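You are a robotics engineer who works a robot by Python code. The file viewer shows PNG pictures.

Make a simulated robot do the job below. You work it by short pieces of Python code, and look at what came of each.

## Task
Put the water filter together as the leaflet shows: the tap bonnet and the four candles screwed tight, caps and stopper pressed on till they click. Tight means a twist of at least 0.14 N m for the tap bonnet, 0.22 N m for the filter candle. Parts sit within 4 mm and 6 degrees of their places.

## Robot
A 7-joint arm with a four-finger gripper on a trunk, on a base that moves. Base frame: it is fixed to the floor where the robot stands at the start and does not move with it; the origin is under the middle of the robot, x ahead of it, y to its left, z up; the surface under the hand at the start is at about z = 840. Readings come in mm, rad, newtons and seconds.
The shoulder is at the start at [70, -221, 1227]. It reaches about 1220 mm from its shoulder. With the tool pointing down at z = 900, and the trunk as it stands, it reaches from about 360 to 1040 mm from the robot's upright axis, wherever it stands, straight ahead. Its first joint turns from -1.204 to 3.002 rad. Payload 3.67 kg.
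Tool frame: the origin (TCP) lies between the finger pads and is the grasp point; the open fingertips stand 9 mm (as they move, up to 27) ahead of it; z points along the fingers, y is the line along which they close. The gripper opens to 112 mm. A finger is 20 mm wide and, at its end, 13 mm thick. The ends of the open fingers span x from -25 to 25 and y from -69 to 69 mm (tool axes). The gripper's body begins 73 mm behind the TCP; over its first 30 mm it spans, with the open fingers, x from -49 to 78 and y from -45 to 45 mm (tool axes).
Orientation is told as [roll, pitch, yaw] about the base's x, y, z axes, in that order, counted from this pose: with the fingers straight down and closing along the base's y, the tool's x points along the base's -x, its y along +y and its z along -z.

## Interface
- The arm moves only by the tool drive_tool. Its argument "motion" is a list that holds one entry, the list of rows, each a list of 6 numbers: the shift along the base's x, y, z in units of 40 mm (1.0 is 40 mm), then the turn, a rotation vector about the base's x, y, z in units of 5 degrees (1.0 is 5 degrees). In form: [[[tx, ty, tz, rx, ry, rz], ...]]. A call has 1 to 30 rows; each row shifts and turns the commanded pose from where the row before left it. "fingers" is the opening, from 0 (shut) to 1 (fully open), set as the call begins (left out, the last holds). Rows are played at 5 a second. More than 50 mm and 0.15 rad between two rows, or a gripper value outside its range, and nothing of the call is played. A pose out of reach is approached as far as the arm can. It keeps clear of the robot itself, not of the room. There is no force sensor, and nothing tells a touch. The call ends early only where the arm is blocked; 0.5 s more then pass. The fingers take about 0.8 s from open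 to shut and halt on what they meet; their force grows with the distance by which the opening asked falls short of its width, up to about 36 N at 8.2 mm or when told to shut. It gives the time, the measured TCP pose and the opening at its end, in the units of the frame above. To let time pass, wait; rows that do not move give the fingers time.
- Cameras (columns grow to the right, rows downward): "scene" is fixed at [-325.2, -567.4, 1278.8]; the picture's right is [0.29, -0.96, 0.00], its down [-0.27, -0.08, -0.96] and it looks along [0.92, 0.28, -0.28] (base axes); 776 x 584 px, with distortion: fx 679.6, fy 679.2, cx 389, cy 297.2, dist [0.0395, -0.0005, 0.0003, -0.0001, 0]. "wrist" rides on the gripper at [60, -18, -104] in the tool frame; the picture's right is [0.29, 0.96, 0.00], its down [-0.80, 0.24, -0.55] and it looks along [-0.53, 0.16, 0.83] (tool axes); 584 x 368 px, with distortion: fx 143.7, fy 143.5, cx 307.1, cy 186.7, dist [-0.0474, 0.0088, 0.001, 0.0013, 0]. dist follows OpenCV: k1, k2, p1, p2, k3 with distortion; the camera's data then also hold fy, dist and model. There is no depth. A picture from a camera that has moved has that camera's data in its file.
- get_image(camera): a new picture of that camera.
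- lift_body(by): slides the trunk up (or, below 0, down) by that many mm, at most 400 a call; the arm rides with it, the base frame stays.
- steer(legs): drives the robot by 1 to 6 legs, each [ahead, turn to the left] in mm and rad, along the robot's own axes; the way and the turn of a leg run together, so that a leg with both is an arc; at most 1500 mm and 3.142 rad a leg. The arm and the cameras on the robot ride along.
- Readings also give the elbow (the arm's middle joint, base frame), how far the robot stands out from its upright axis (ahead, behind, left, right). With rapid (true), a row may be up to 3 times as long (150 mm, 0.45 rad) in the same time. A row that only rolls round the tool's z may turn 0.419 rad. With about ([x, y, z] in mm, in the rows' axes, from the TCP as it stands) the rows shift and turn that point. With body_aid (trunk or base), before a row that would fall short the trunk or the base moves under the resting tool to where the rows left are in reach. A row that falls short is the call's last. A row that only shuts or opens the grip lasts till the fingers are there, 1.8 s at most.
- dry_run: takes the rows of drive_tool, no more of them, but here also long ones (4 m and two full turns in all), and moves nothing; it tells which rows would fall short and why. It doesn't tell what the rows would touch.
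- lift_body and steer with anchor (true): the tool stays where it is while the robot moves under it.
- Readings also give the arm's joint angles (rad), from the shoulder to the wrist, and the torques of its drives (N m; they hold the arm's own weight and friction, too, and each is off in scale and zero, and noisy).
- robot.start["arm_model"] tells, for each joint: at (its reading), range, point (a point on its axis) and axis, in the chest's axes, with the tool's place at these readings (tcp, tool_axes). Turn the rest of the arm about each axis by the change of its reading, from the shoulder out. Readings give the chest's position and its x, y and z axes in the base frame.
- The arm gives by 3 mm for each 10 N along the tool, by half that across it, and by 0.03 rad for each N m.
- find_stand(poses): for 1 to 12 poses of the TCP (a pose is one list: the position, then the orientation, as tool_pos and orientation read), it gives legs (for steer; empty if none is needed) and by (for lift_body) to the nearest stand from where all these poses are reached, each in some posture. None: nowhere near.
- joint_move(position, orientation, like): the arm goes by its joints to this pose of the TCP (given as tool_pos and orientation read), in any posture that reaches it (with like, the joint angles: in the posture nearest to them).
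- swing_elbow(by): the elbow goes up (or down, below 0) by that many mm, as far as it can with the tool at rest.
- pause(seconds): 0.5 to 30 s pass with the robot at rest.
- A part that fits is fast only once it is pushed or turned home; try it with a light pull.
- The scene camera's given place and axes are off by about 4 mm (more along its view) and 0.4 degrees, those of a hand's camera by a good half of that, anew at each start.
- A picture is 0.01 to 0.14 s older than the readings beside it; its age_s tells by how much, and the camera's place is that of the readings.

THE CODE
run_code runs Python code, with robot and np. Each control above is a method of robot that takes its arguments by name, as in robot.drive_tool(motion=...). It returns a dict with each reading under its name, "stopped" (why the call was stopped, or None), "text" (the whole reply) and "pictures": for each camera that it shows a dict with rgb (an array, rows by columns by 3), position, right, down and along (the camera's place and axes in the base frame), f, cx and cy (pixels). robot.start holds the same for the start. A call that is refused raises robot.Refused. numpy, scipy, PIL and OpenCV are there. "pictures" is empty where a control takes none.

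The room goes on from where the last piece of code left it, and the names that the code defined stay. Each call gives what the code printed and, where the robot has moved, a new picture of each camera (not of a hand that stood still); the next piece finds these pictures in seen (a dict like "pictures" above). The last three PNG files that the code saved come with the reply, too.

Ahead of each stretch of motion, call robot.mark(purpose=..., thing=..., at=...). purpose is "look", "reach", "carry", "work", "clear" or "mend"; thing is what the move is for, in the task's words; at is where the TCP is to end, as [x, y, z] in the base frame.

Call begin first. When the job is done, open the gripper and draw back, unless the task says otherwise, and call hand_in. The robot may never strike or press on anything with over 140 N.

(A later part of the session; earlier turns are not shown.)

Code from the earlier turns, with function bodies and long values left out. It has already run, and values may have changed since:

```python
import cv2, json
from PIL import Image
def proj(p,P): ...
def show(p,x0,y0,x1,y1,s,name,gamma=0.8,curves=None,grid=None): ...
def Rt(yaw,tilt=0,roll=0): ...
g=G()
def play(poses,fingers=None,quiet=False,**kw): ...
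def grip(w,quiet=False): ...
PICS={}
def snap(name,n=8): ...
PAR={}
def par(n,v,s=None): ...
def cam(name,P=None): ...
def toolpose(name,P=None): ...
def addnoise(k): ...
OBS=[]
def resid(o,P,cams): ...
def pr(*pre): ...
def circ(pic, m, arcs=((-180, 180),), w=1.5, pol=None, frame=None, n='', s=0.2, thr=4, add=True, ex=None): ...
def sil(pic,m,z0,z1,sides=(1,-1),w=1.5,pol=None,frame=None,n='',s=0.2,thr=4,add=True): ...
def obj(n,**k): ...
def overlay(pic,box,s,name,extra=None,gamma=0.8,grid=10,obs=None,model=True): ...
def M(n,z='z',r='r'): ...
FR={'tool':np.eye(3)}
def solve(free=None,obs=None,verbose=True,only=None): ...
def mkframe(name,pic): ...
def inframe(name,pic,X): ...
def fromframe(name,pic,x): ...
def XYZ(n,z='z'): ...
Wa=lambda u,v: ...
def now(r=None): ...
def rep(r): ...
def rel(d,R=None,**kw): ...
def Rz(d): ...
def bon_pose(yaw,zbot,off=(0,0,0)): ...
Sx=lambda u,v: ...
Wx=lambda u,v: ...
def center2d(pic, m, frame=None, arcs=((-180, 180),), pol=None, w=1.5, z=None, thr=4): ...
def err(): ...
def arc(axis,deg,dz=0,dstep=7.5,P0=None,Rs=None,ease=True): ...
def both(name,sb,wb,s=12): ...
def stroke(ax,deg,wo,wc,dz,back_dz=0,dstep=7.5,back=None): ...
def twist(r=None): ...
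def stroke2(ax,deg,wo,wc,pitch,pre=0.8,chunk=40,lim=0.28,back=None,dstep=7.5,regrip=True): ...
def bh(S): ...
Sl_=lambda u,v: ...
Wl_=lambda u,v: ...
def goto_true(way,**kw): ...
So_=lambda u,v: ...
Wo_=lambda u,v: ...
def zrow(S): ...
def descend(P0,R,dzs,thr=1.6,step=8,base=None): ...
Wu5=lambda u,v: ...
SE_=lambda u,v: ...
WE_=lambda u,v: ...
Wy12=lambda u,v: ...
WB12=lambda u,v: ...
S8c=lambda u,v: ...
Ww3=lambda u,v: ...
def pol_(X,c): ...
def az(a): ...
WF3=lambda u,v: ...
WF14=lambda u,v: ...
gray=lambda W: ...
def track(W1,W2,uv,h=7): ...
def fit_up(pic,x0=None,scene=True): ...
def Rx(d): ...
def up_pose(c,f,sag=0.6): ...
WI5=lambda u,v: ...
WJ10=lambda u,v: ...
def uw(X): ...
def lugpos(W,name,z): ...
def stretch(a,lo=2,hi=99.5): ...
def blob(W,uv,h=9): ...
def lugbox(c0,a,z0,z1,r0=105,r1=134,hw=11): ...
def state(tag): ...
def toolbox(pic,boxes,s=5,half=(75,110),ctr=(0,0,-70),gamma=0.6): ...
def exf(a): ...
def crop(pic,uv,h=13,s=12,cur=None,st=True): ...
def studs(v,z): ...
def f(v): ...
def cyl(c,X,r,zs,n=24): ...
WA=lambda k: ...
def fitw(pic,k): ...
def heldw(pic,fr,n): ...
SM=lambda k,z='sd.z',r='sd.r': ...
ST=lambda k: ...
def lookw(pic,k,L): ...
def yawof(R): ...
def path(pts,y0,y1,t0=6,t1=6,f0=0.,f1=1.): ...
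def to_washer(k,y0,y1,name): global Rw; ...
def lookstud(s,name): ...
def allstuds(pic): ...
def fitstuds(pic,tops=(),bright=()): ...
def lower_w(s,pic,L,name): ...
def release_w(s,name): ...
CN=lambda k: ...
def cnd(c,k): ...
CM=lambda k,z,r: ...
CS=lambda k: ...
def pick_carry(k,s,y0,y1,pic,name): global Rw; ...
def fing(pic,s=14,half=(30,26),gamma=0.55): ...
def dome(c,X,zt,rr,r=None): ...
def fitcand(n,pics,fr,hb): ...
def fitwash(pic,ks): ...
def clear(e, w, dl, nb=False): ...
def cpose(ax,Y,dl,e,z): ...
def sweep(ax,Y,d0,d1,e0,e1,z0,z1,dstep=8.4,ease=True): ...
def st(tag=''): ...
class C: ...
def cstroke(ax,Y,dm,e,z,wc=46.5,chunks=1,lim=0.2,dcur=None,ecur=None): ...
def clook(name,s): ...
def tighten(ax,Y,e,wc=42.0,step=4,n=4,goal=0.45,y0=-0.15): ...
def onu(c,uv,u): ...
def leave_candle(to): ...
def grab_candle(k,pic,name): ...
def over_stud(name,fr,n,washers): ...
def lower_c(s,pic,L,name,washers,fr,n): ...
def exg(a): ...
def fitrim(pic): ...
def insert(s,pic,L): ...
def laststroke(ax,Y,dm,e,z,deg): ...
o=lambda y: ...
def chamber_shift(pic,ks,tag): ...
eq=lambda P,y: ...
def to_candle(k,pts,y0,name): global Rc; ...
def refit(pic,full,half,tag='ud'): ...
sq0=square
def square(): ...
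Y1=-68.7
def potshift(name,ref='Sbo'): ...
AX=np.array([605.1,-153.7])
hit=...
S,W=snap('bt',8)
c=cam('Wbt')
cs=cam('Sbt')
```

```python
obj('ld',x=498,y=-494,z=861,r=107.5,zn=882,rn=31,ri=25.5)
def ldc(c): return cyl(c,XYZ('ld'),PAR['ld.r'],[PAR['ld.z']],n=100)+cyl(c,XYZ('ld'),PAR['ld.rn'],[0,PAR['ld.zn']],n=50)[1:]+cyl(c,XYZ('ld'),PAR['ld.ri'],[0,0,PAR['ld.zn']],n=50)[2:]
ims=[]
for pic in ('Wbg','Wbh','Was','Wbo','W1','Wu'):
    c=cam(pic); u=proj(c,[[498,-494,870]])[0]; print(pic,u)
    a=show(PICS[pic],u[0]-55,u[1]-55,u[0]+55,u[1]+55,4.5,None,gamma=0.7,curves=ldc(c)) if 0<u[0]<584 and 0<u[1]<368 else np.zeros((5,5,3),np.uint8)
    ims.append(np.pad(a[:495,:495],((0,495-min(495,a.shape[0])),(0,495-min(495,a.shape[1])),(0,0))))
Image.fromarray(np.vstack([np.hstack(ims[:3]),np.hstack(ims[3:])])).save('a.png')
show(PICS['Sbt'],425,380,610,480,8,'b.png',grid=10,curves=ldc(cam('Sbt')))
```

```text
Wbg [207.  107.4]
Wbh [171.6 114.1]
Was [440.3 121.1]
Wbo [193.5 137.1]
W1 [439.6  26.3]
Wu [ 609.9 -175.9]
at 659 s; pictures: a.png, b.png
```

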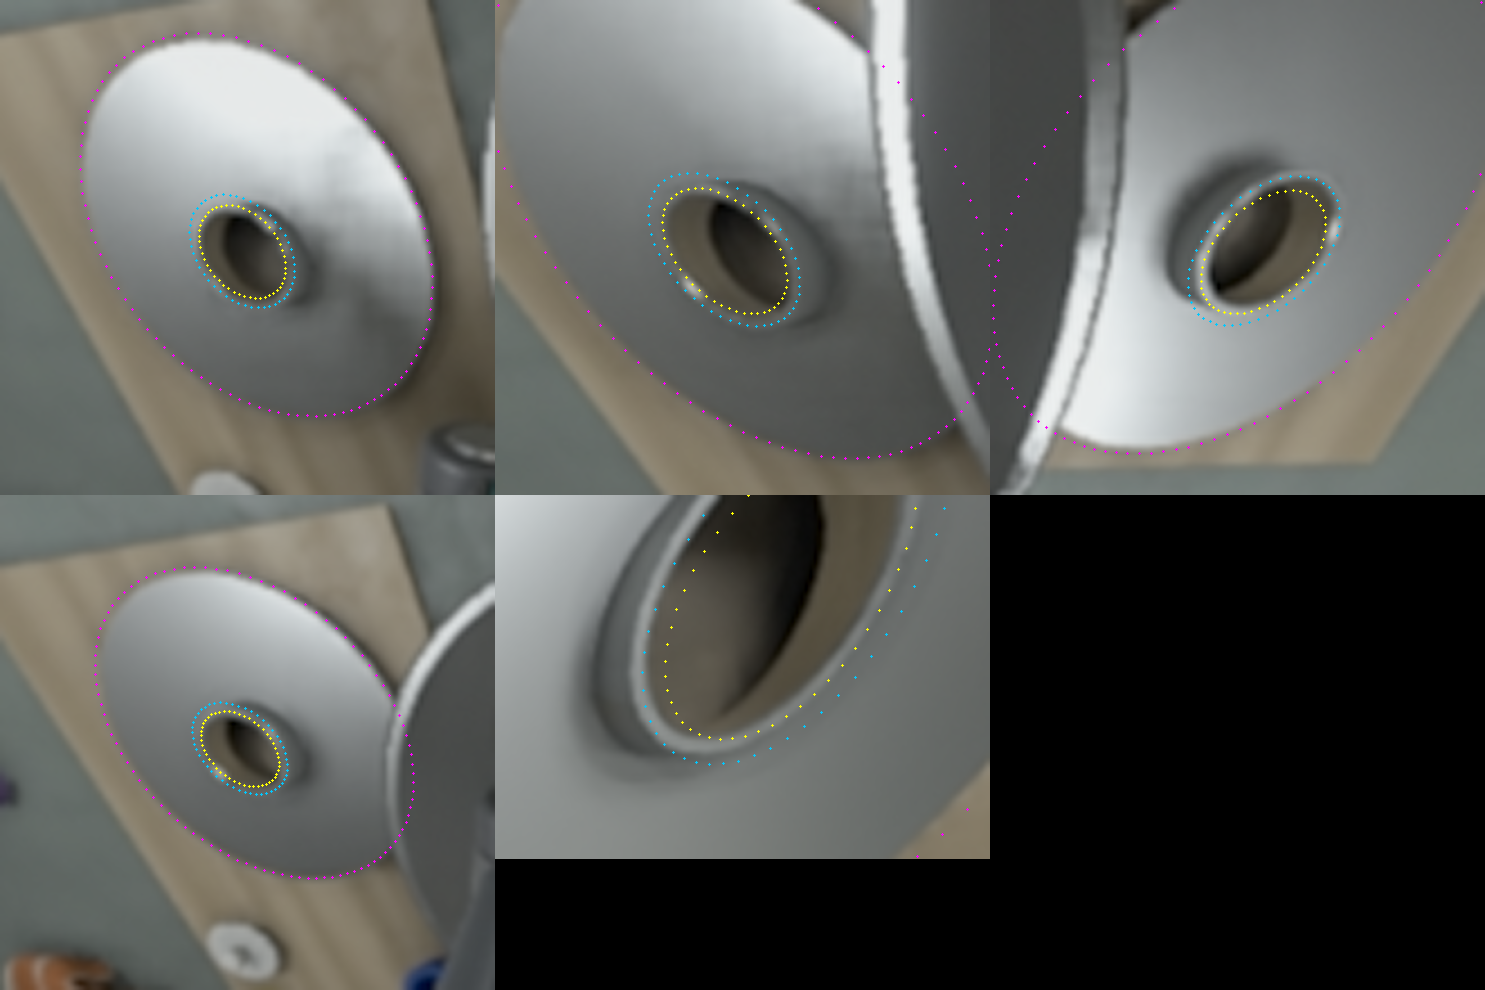

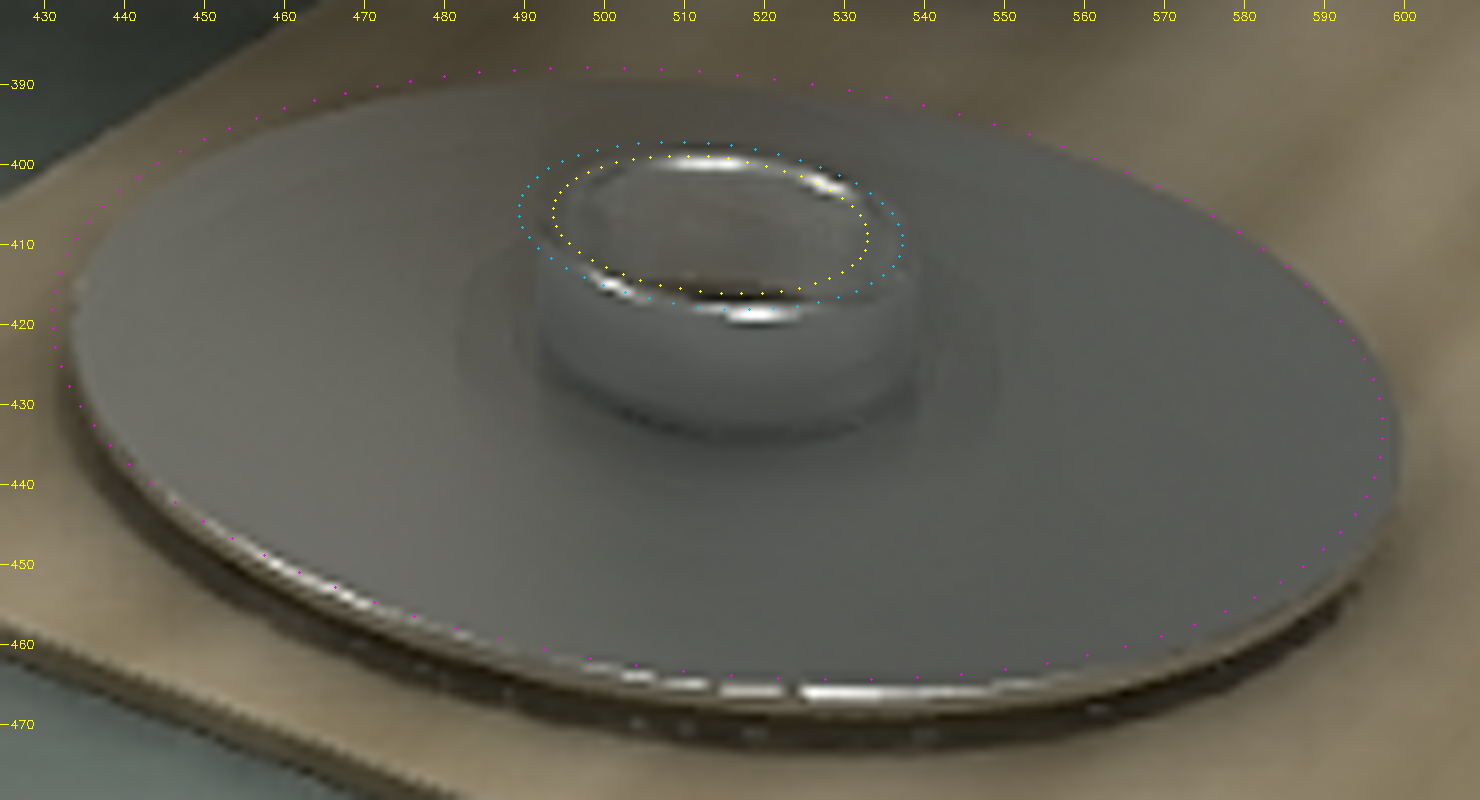

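```python
obj('ld',x=498,y=-497,z=859.5,r=107.3,zn=880.5,rn=30,ri=26); par('ld.rm',28)
WD=[1,0,-1]
for it in range(3):
    w=2.5 if it==0 else 1.5
    circ('Sbt',M('ld'),((85,275),),pol=WD,w=w,n='ld',thr=1.5)
    circ('Wbg',M('ld'),((60,300),),pol=WD,w=w,n='ld',thr=2,s=0.3)
    circ('Wbo',M('ld'),((80,280),),pol=WD,w=w,n='ld',thr=2,s=0.3)
    circ('Was',M('ld'),((80,280),),pol=WD,w=w,n='ld',thr=2,s=0.3)
    for pic in ('W1','Was','Wbh'): circ(pic,M('ld','zn','rm'),pol='ridge',w=w+(1 if pic=='W1' and it==0 else 0),n='ldn',thr=3,s=0.3)
    circ('Sbt',M('ld','zn','rm'),((-45,20),(130,200)),pol='ridge',w=w,n='ldn',thr=6,s=0.3)
    solve(verbose=False)
print([(o['pic'],o['n'],len(o['uv']),round(float(np.sqrt(np.mean((resid(o,PAR,{o['pic']:cam(o['pic'])})*o['s'])**2))),2)) for o in OBS if o['n'] in('ld','ldn')]); pr('ld.')
PAR['ld.rn']=PAR['ld.rm']+2; PAR['ld.ri']=PAR['ld.rm']-2
cs=cam('Sbt')
show(PICS['Sbt'],425,380,610,480,8,'b.png',grid=10,curves=ldc(cs)+cyl(cs,XYZ('ld'),PAR['ld.rn'],[PAR['ld.z']+1],n=50)+cyl(cs,XYZ('ld'),101,[0,846.6],n=100)[1:])
```

```text
[('Sbt', 'ld', 68, 0.13), ('Wbg', 'ld', 73, 0.18), ('Wbo', 'ld', 80, 0.14), ('Was', 'ld', 80, 0.15), ('W1', 'ldn', 52, 0.27), ('Was', 'ldn', 80, 0.32), ('Wbh', 'ldn', 80, 0.3), ('Sbt', 'ldn', 47, 0.21)]
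ld.x=499.78±0.26  ld.y=-497.05±0.22  ld.z=858.21±0.42  ld.r=107.85±0.24  ld.zn=879.38±0.39  ld.rn=30.00±0.00  ld.ri=26.00±0.00  ld.rm=28.31±0.11
at 659 s; pictures: b.png
```

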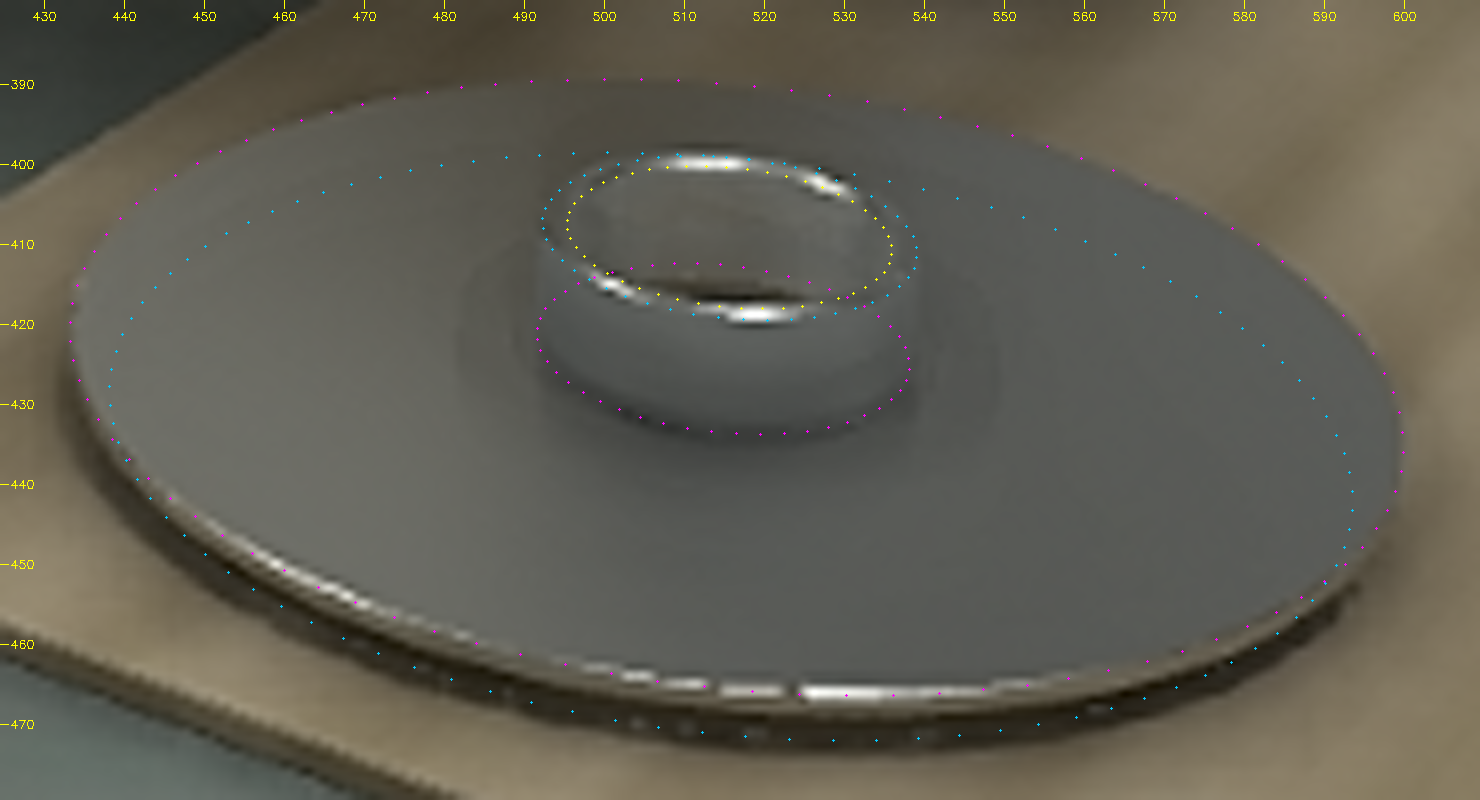

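```python
LD=np.array([PAR['ld.x'],PAR['ld.y']]); Rl=Rt(-110,0)
robot.mark(purpose='reach',thing='lid',at=[500,-497,887])
goto_true([([578,-290,1158],Rl),([522,-445,1070],Rl),([*(LD+[2,5]),965],Rl),([*LD,920],Rl)],fingers=80,step=38)
S,W=snap('bu',6); addnoise('bu')
for it in range(2):
    circ('Wbu',M('ld','zn','rm'),pol='ridge',w=2.5,n='ldn',thr=3,s=0.3,ex=lambda a:(a[:,0]<270)|(a[:,0]>338))
    circ('Wbu',M('ld'),pol=WD,w=2.5,n='ld',thr=2,s=0.3,ex=lambda a:(a[:,1]>205)|((a[:,0]>200)&(a[:,0]<410)&(a[:,1]>125)))
    solve(only=['bu'],verbose=it==1)
pr('ld.','nbup')
overlay('Wbu',(150,0,470,250),4.5,'a.png',gamma=0.7,obs=[o for o in OBS if o['pic']=='Wbu'])
```

```text
t 662.4 pos [ 499.1 -497.7  919.7] err [1.  2.8 1.8] rot err [-0.02, -0.39, 0.14] open 80.5 stopped None
   q [1.895, 2.346, 1.03, 2.232, 1.201, 1.471, -0.801] tq [-11.47, -10.85, 16.3, 7.12, -0.11, 0.43, -0.03] elbow [51.9, -661.1, 1202.2] chest z 1328.4
Wbu:ldn 1.35; Wbu:ld 0.22
ld.x=499.81±0.24  ld.y=-497.16±0.20  ld.z=858.24±0.42  ld.r=107.80±0.23  ld.zn=879.36±0.38  ld.rn=30.31±0.00  ld.ri=26.31±0.00  ld.rm=28.25±0.11
nbup0=-0.11±0.29  nbup1=0.50±0.28  nbup2=0.08±0.34
at 662 s; pictures: scene, wrist, a.png
```

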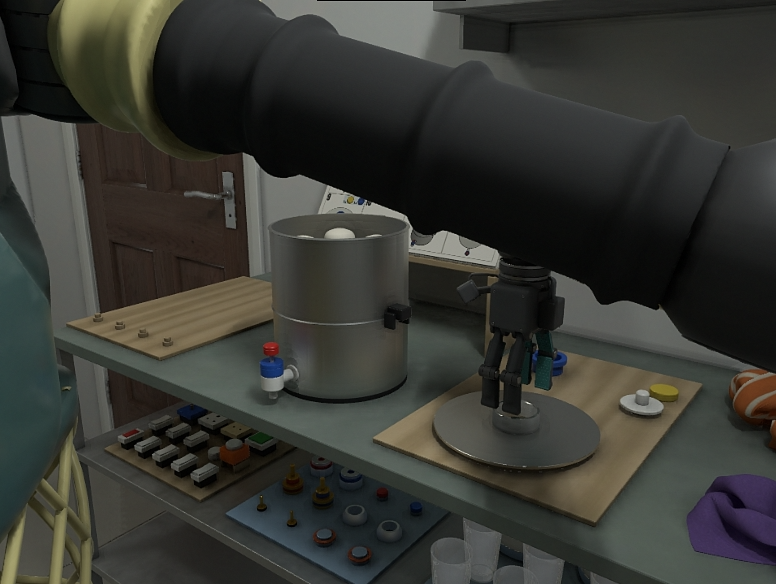

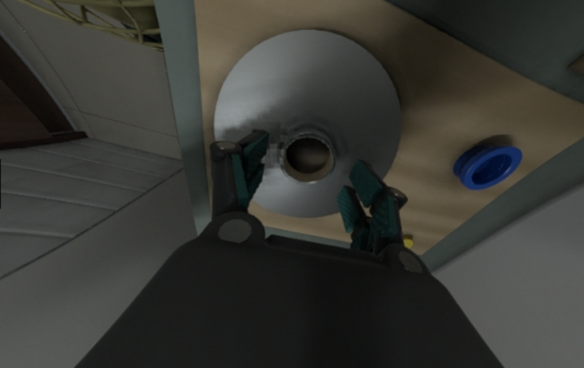

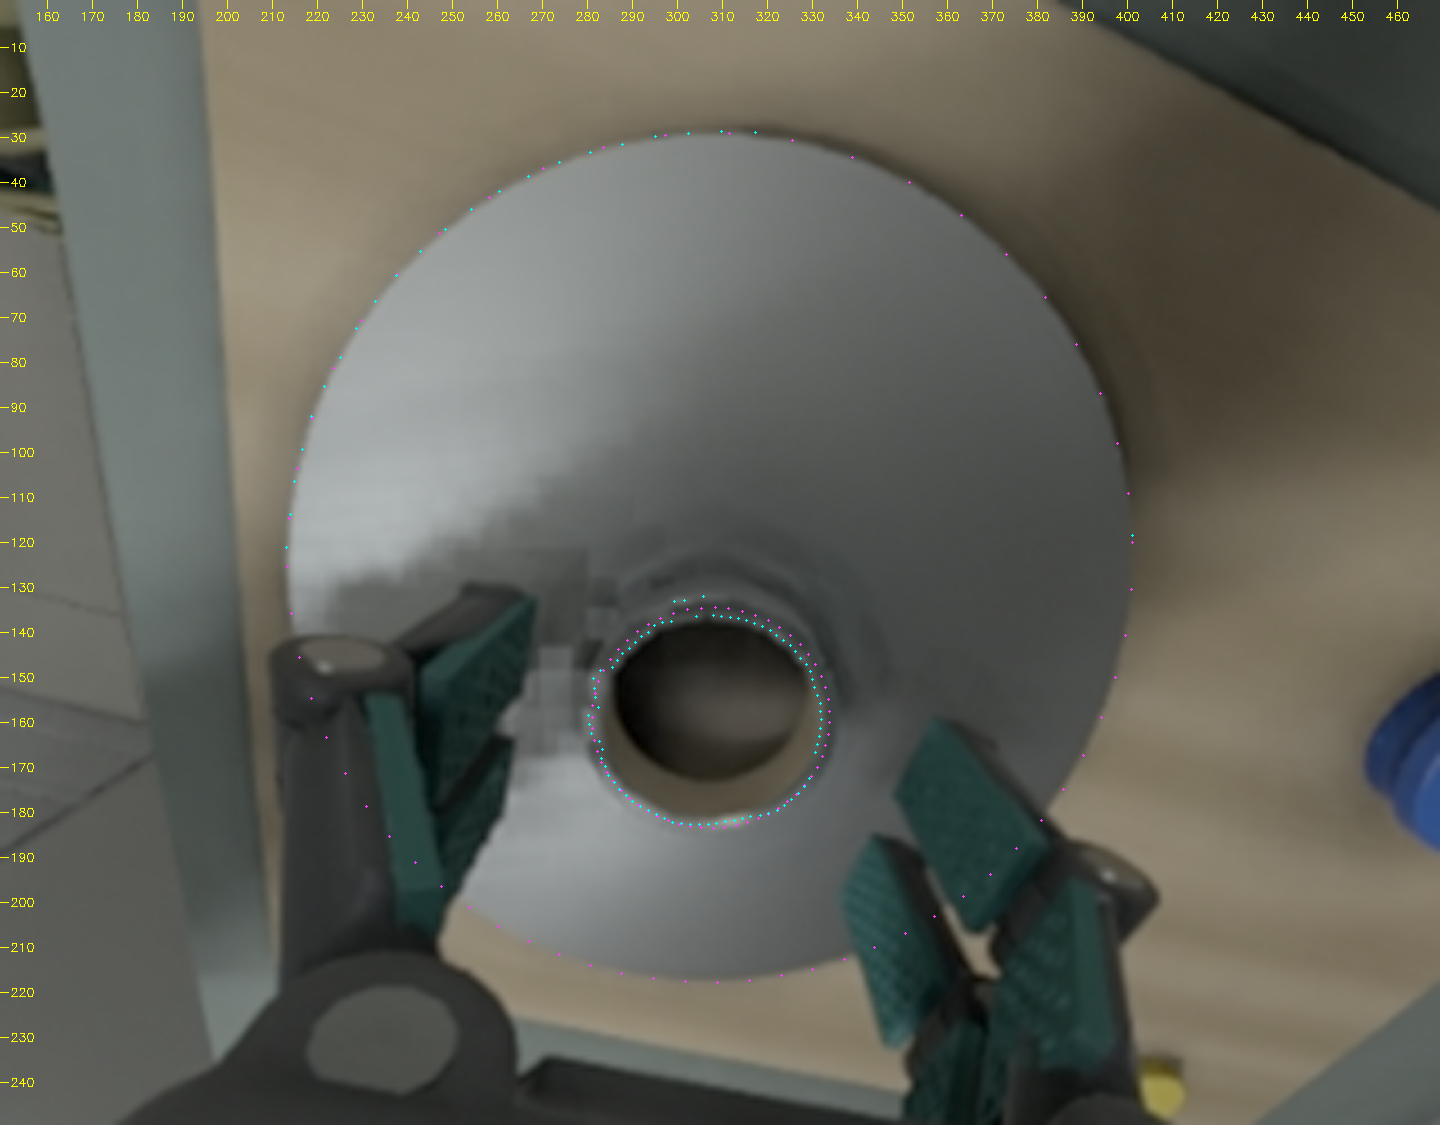

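```python
OBS[:]=[o for o in OBS if not(o['pic']=='Wbu' and o['n']=='ldn')]
LD=np.array([PAR['ld.x'],PAR['ld.y']])
T,R=toolpose('Wbu'); d=np.r_[LD,887.0]-T; print(d)
rel(d,step=16,quiet=True); r=grip(51)
if not 56<r['opening']<63: raise RuntimeError('grip')
S,W=snap('bv',4); addnoise('bv'); T,R=toolpose('Wbv'); HL=T[2]-846.6; print('lid in tool',R.T@(np.r_[LD,858.3]-T),HL)
UC=np.array([627.0,-203.5])
robot.mark(purpose='carry',thing='lid',at=[627,-204,round(1086-8.5+HL)])
P=now()[0]
pts=[P+[0,0,25],[512,-480,1060],[530,-440,1135],[565,-360,1158],[620,-222,1156],[*UC,1086+9+HL]]
goto_true([(p,Rl) for p in pts],step=32)
S,W=snap('bw',8); addnoise('bw'); T,R=toolpose('Wbw'); X=T+R@[0,0,HL-11.7]; print(X)
cs=cam('Sbw'); c=cam('Wbw')
a=show(S,255,180,425,260,9,'a.png',grid=10,curves=cyl(cs,X,107.8,[X[2]],n=80)+cyl(cs,X,100.5,[0,X[2]-11.7],n=80)[1:])
show(W,150,0,470,250,4,'b.png',gamma=0.7,curves=cyl(c,X,107.8,[X[2]],n=80)+cyl(c,UC,108,[0,1085],n=80)[1:])
```

```text
[  0.9   0.1 -32.8]
t 664.1 pos [ 500.6 -497.9  888.7] err [1.7 2.6 3.6] rot err [0.05, -0.35, 0.09] open 59.2 stopped None
   q [1.902, 2.337, 0.958, 2.203, 1.162, 1.417, -0.799] tq [-11.25, -10.66, 14.57, 8.01, 0.12, 0.13, -0.03] elbow [54.1, -663.1, 1196.4] chest z 1328.4
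lid in tool [ 0.3 -1.2 30.4] 42.05911661982384
t 668.1 pos [ 626.5 -203.3 1137.4] err [1.3 2.9 3.9] rot err [-0.2, -0.26, -0.03] open 59.2 stopped None
   q [1.759, 1.609, 1.471, 2.323, 1.621, 1.644, -0.051] tq [14.89, -6.03, 17.03, 0.66, -0.01, 0.35, -0.03] elbow [403.3, -631.6, 1323.0] chest z 1324.3
[ 626.7 -203.4 1107.1]
at 668 s; pictures: scene, wrist, a.png, b.png
```

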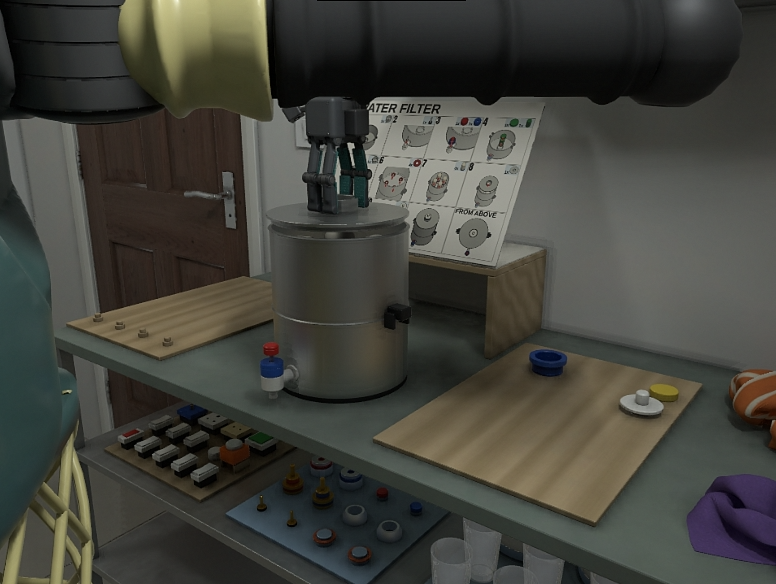

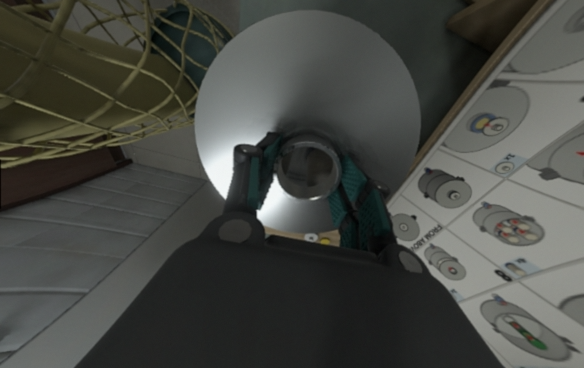

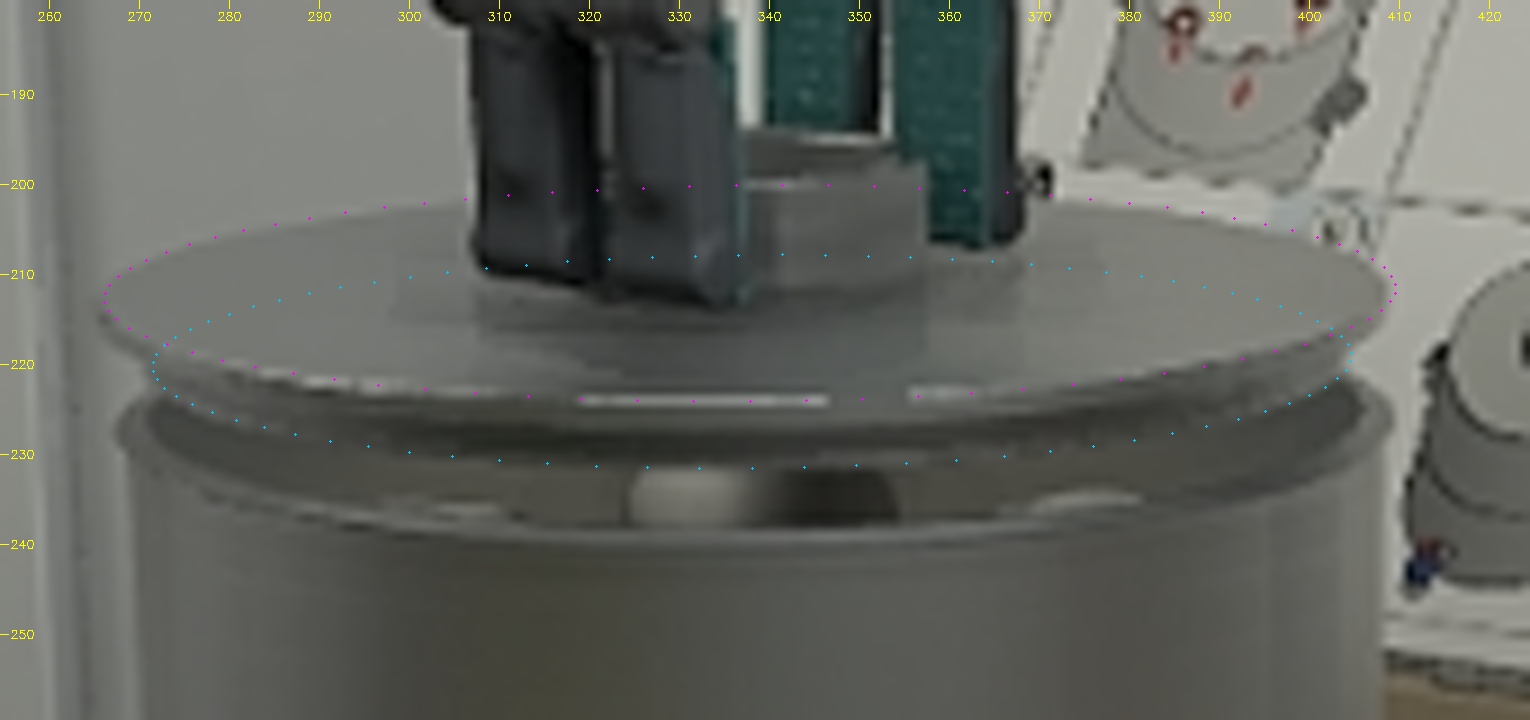

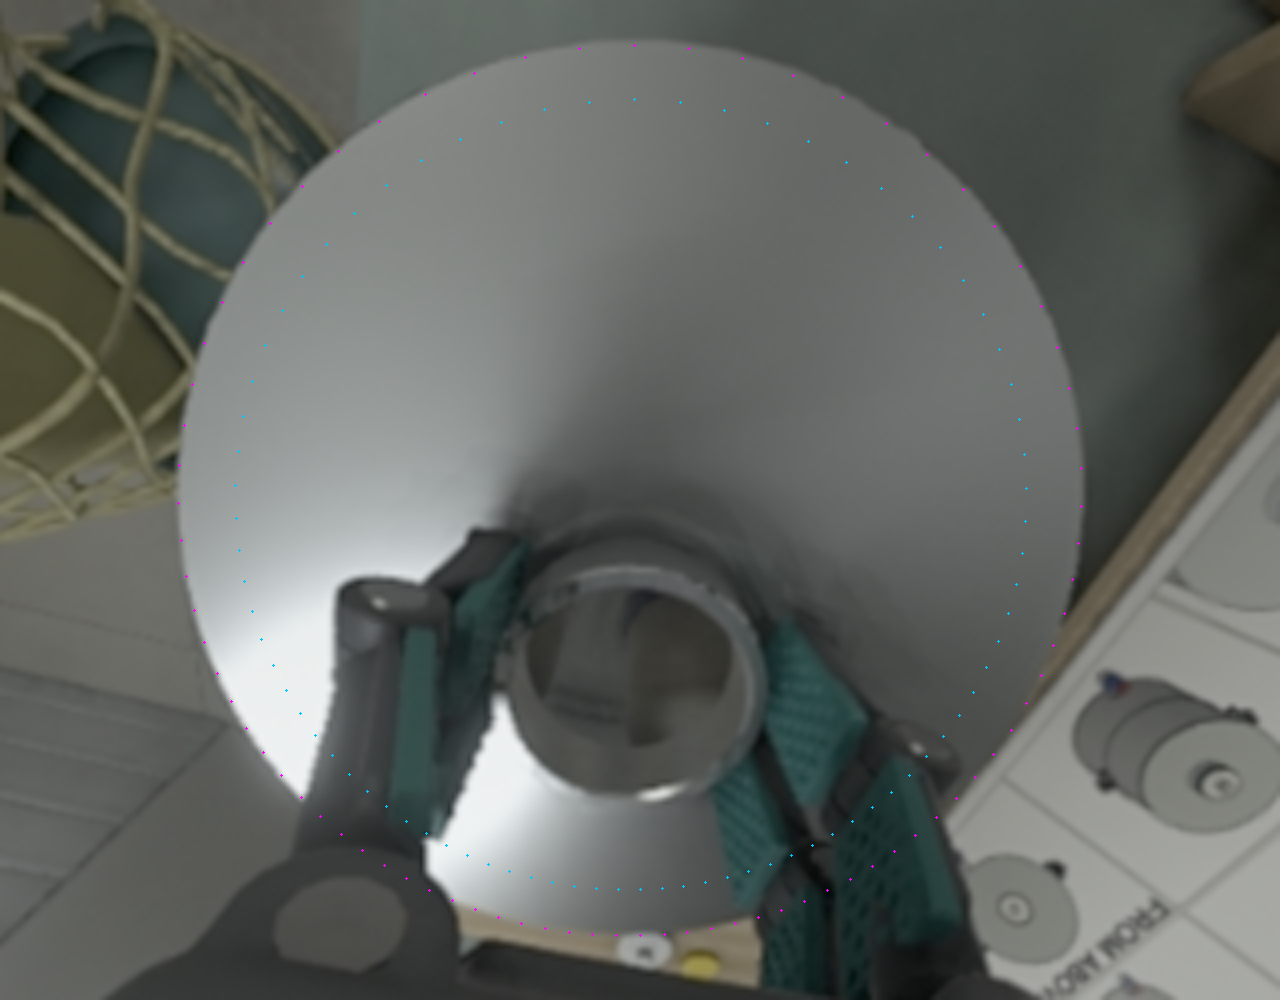

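```python
obj('uf',x=627,y=-203.5)
UF=['uf.x','uf.y','uc.z','uc.r']
mkframe('ld','Wbw'); obj('hl',x=0,y=0,z=-(HL-11.7))
HLM=['hl.x','hl.y','hl.z','ld.r']
for it in range(3):
    circ('Wbt',UF,pol=1,w=2.2,ex=exg,n='ucin',thr=2,s=0.3)
    for p in ('Sbt','Sbu'):
        sil(p,['uf.x','uf.y','uc.rw'],1000,1070,n='ucsil',thr=2); circ(p,UF,((-80,80),),pol=1,w=1.5,n='ucin',thr=2)
    sil('Sbw',['uf.x','uf.y','uc.rw'],1000,1070,n='ucsil',thr=2)
    circ('Wbw',HLM,pol=None,w=2,frame='ld',n='hl',thr=3,s=0.3,ex=lambda a:(a[:,1]>190))
    circ('Sbw',HLM,((85,140),(225,275)),pol=None,w=1.5,frame='ld',n='hl',thr=2,s=0.3)
    solve(only=['bt','bw'],verbose=it==2)
pr('uf','hl.','nbwp'); LL=FR['ld']@XYZ('hl'); X=fromframe('ld','Wbw',XYZ('hl')); print(LL,X)
overlay('Sbw',(255,180,425,260),9,'a.png',obs=[o for o in OBS if o['pic']=='Sbw'])
```

```text
Sbt:ld 0.13; Sbt:ldn 0.21; Wbt:ucin 0.11; Sbt:ucsil 0.29; Sbt:ucin 0.56; Sbw:ucsil 0.29; Wbw:hl 0.34; Sbw:hl 0.38
uf.x=627.04±0.36  uf.y=-203.93±0.19
hl.x=0.28±0.15  hl.y=0.37±0.22  hl.z=-30.45±0.47
nbwp0=-0.12±0.49  nbwp1=0.16±0.41  nbwp2=-0.45±0.34
[ 0.5 -0.  30.4] [ 626.7 -202.7 1106.5]
at 668 s; pictures: a.png
```

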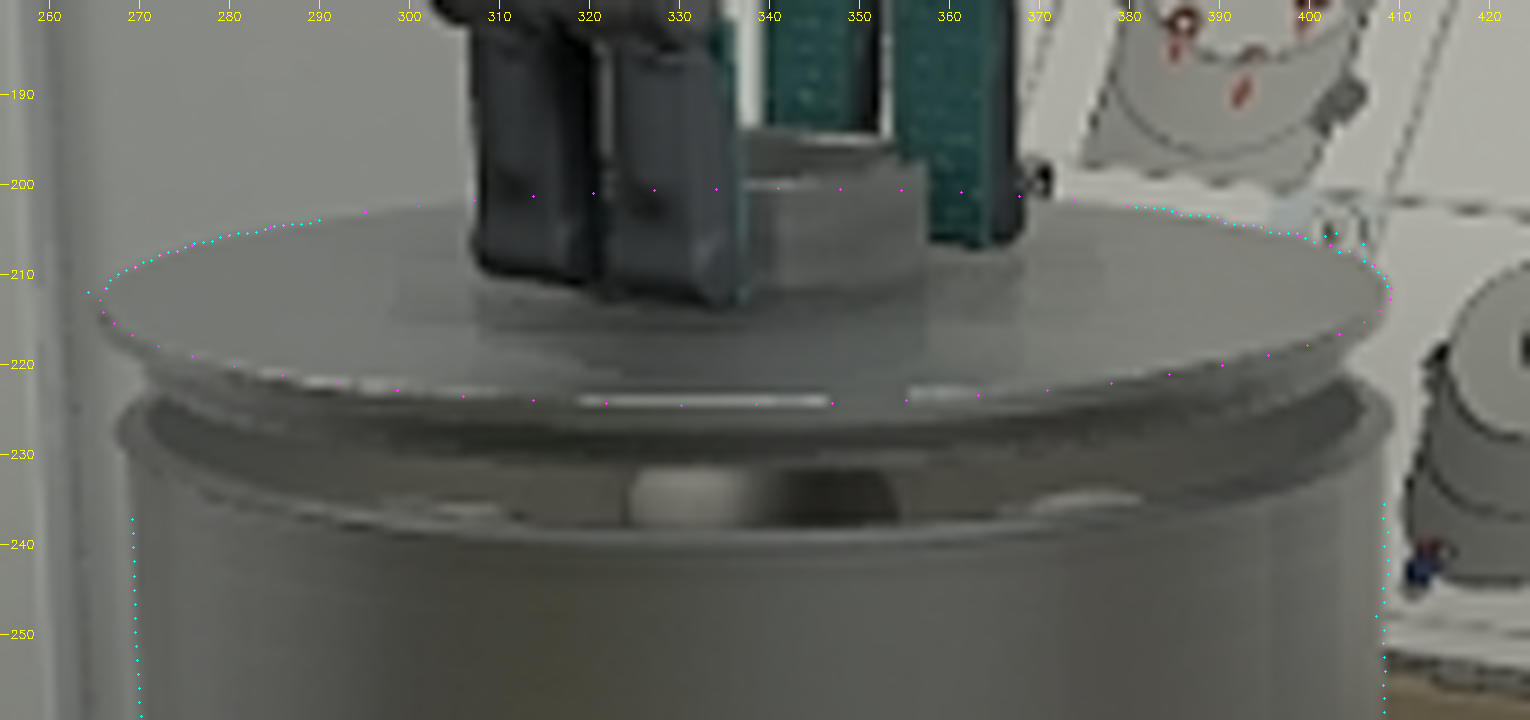

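```python
P0=g.P+[0.3,-1.2,0]; base0=err()[2]
rr=descend(P0,g.R,[-7,-12,-16,-18.5,-20.5],thr=1.7,step=6,base=base0)
P,Rn=now(); print('lid top',P+Rn@LL)
S,W=snap('bx',8); addnoise('bx'); cs=cam('Sbx'); X=np.array([627.04,-203.93,1089.5])
show(S,255,180,425,260,9,'a.png',grid=10,curves=cyl(cs,X,107.8,[X[2]],n=80))
```

```text
-7 pos [ 625.8 -204.6 1129.1] err [0.3 2.7 2.6] give -1.3 rot [-0.22, -0.22, 0.02] tq [13.77, -6.22, 16.61, 1.47, -0.07, 0.48, -0.12] 59.2 None
-12 pos [ 627.  -205.2 1125. ] err [1.4 2.1 3.6] give -0.4 rot [-0.21, -0.13, 0.06] tq [14.73, -4.58, 17.1, 0.24, 0.02, 0.29, 0.08] 59.2 None
-16 pos [ 626.7 -203.8 1120.7] err [1.1 3.5 3.2] give -0.7 rot [-0.24, -0.24, 0.01] tq [14.47, -5.9, 17.4, 0.26, -0.09, 0.33, 0.04] 59.2 None
-18.5 pos [ 626.9 -203.9 1120.6] err [1.3 3.4 5.6] give 1.7 rot [-0.17, -0.29, 0.07] tq [12.4, -5.49, 14.53, 0.8, -0.09, 0.7, 0.07] 59.2 None
-20.5 pos [ 627.5 -204.8 1120.8] err [1.9 2.6 7.8] give 3.9 rot [-0.11, -0.37, 0.14] tq [10.44, -4.79, 12.17, 1.59, 0.29, 0.17, 0.19] 59.2 None
lid top [ 627.8 -204.3 1090.3]
at 671 s; pictures: scene, wrist, a.png
```

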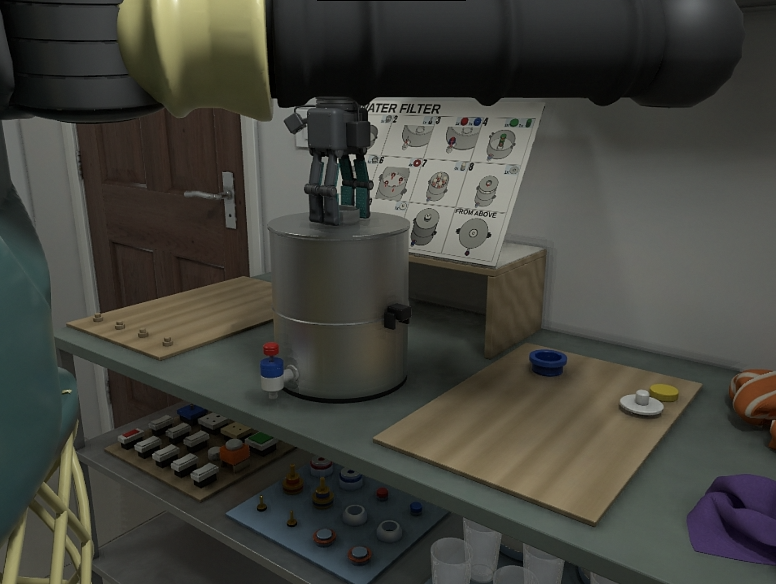

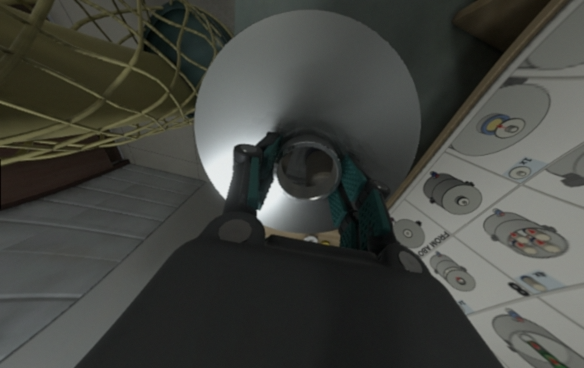

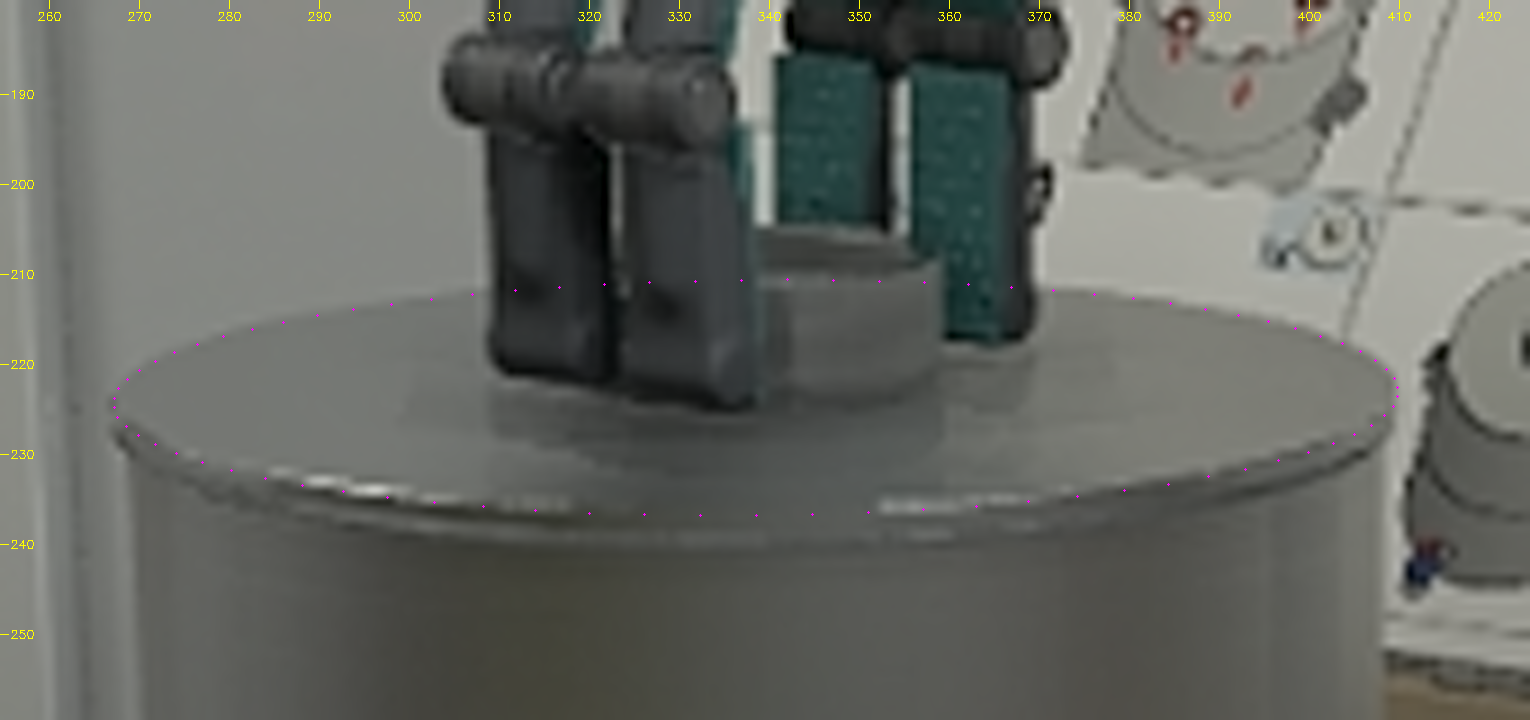

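```python
robot.mark(purpose='clear',thing='lid',at=[630,-215,1175])
play([(g.P+[0,0,3.5],g.R)]*2+[(g.P+d,g.R) for d in ([0,0,9],[0,0,22],[0,-2,40],[2,-8,54],[3,-12,60])],78)
S,W=snap('by',8); addnoise('by')
obj('nk',x=627.2,y=-204,z=1111.3,r=25.6,ro=30.3,zl=1090.2)
def nkc(c): return cyl(c,XYZ('nk'),PAR['nk.r'],[PAR['nk.z']],n=50)+cyl(c,XYZ('nk'),PAR['nk.ro'],[0,PAR['nk.z']],n=50)[1:]+cyl(c,XYZ('nk'),107.8,[0,0,PAR['nk.zl']],n=90)[2:]
a=show(W,265,105,350,185,9,None,gamma=0.6,curves=nkc(cam('Wby'))); b=show(S,305,185,375,235,14.4,None,curves=nkc(cam('Sby')))
Image.fromarray(np.hstack([a[:720],b[:720]])).save('a.png')
def cupc(c): X=XYZ('cup'); return cyl(c,X,29.85,[X[2],X[2]-7],n=50)+cyl(c,X,21.1,[X[2]],n=40)+cyl(c,X,24.3,[0,0,846.6],n=40)[2:]
a=show(PICS['Wbu'],445,125,530,205,9,None,gamma=0.7,curves=cupc(cam('Wbu'))); b=show(S,520,338,575,383,16,None,curves=cupc(cam('Sby')))
Image.fromarray(np.hstack([a[:720],b[:720]])).save('b.png')
```

```text
t 672.4 pos [ 630.8 -217.8 1176.3] err [2.2 1.6 3.3] rot err [0.04, -0.33, 0.08] open 78.1 stopped None
   q [1.826, 1.628, 1.504, 2.302, 1.681, 1.717, -0.084] tq [12.2, -8.82, 16.04, -0.12, -0.02, 0.46, 0.0] elbow [398.8, -633.8, 1321.4] chest z 1324.1
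at 672 s; pictures: scene, wrist, a.png, b.png
```

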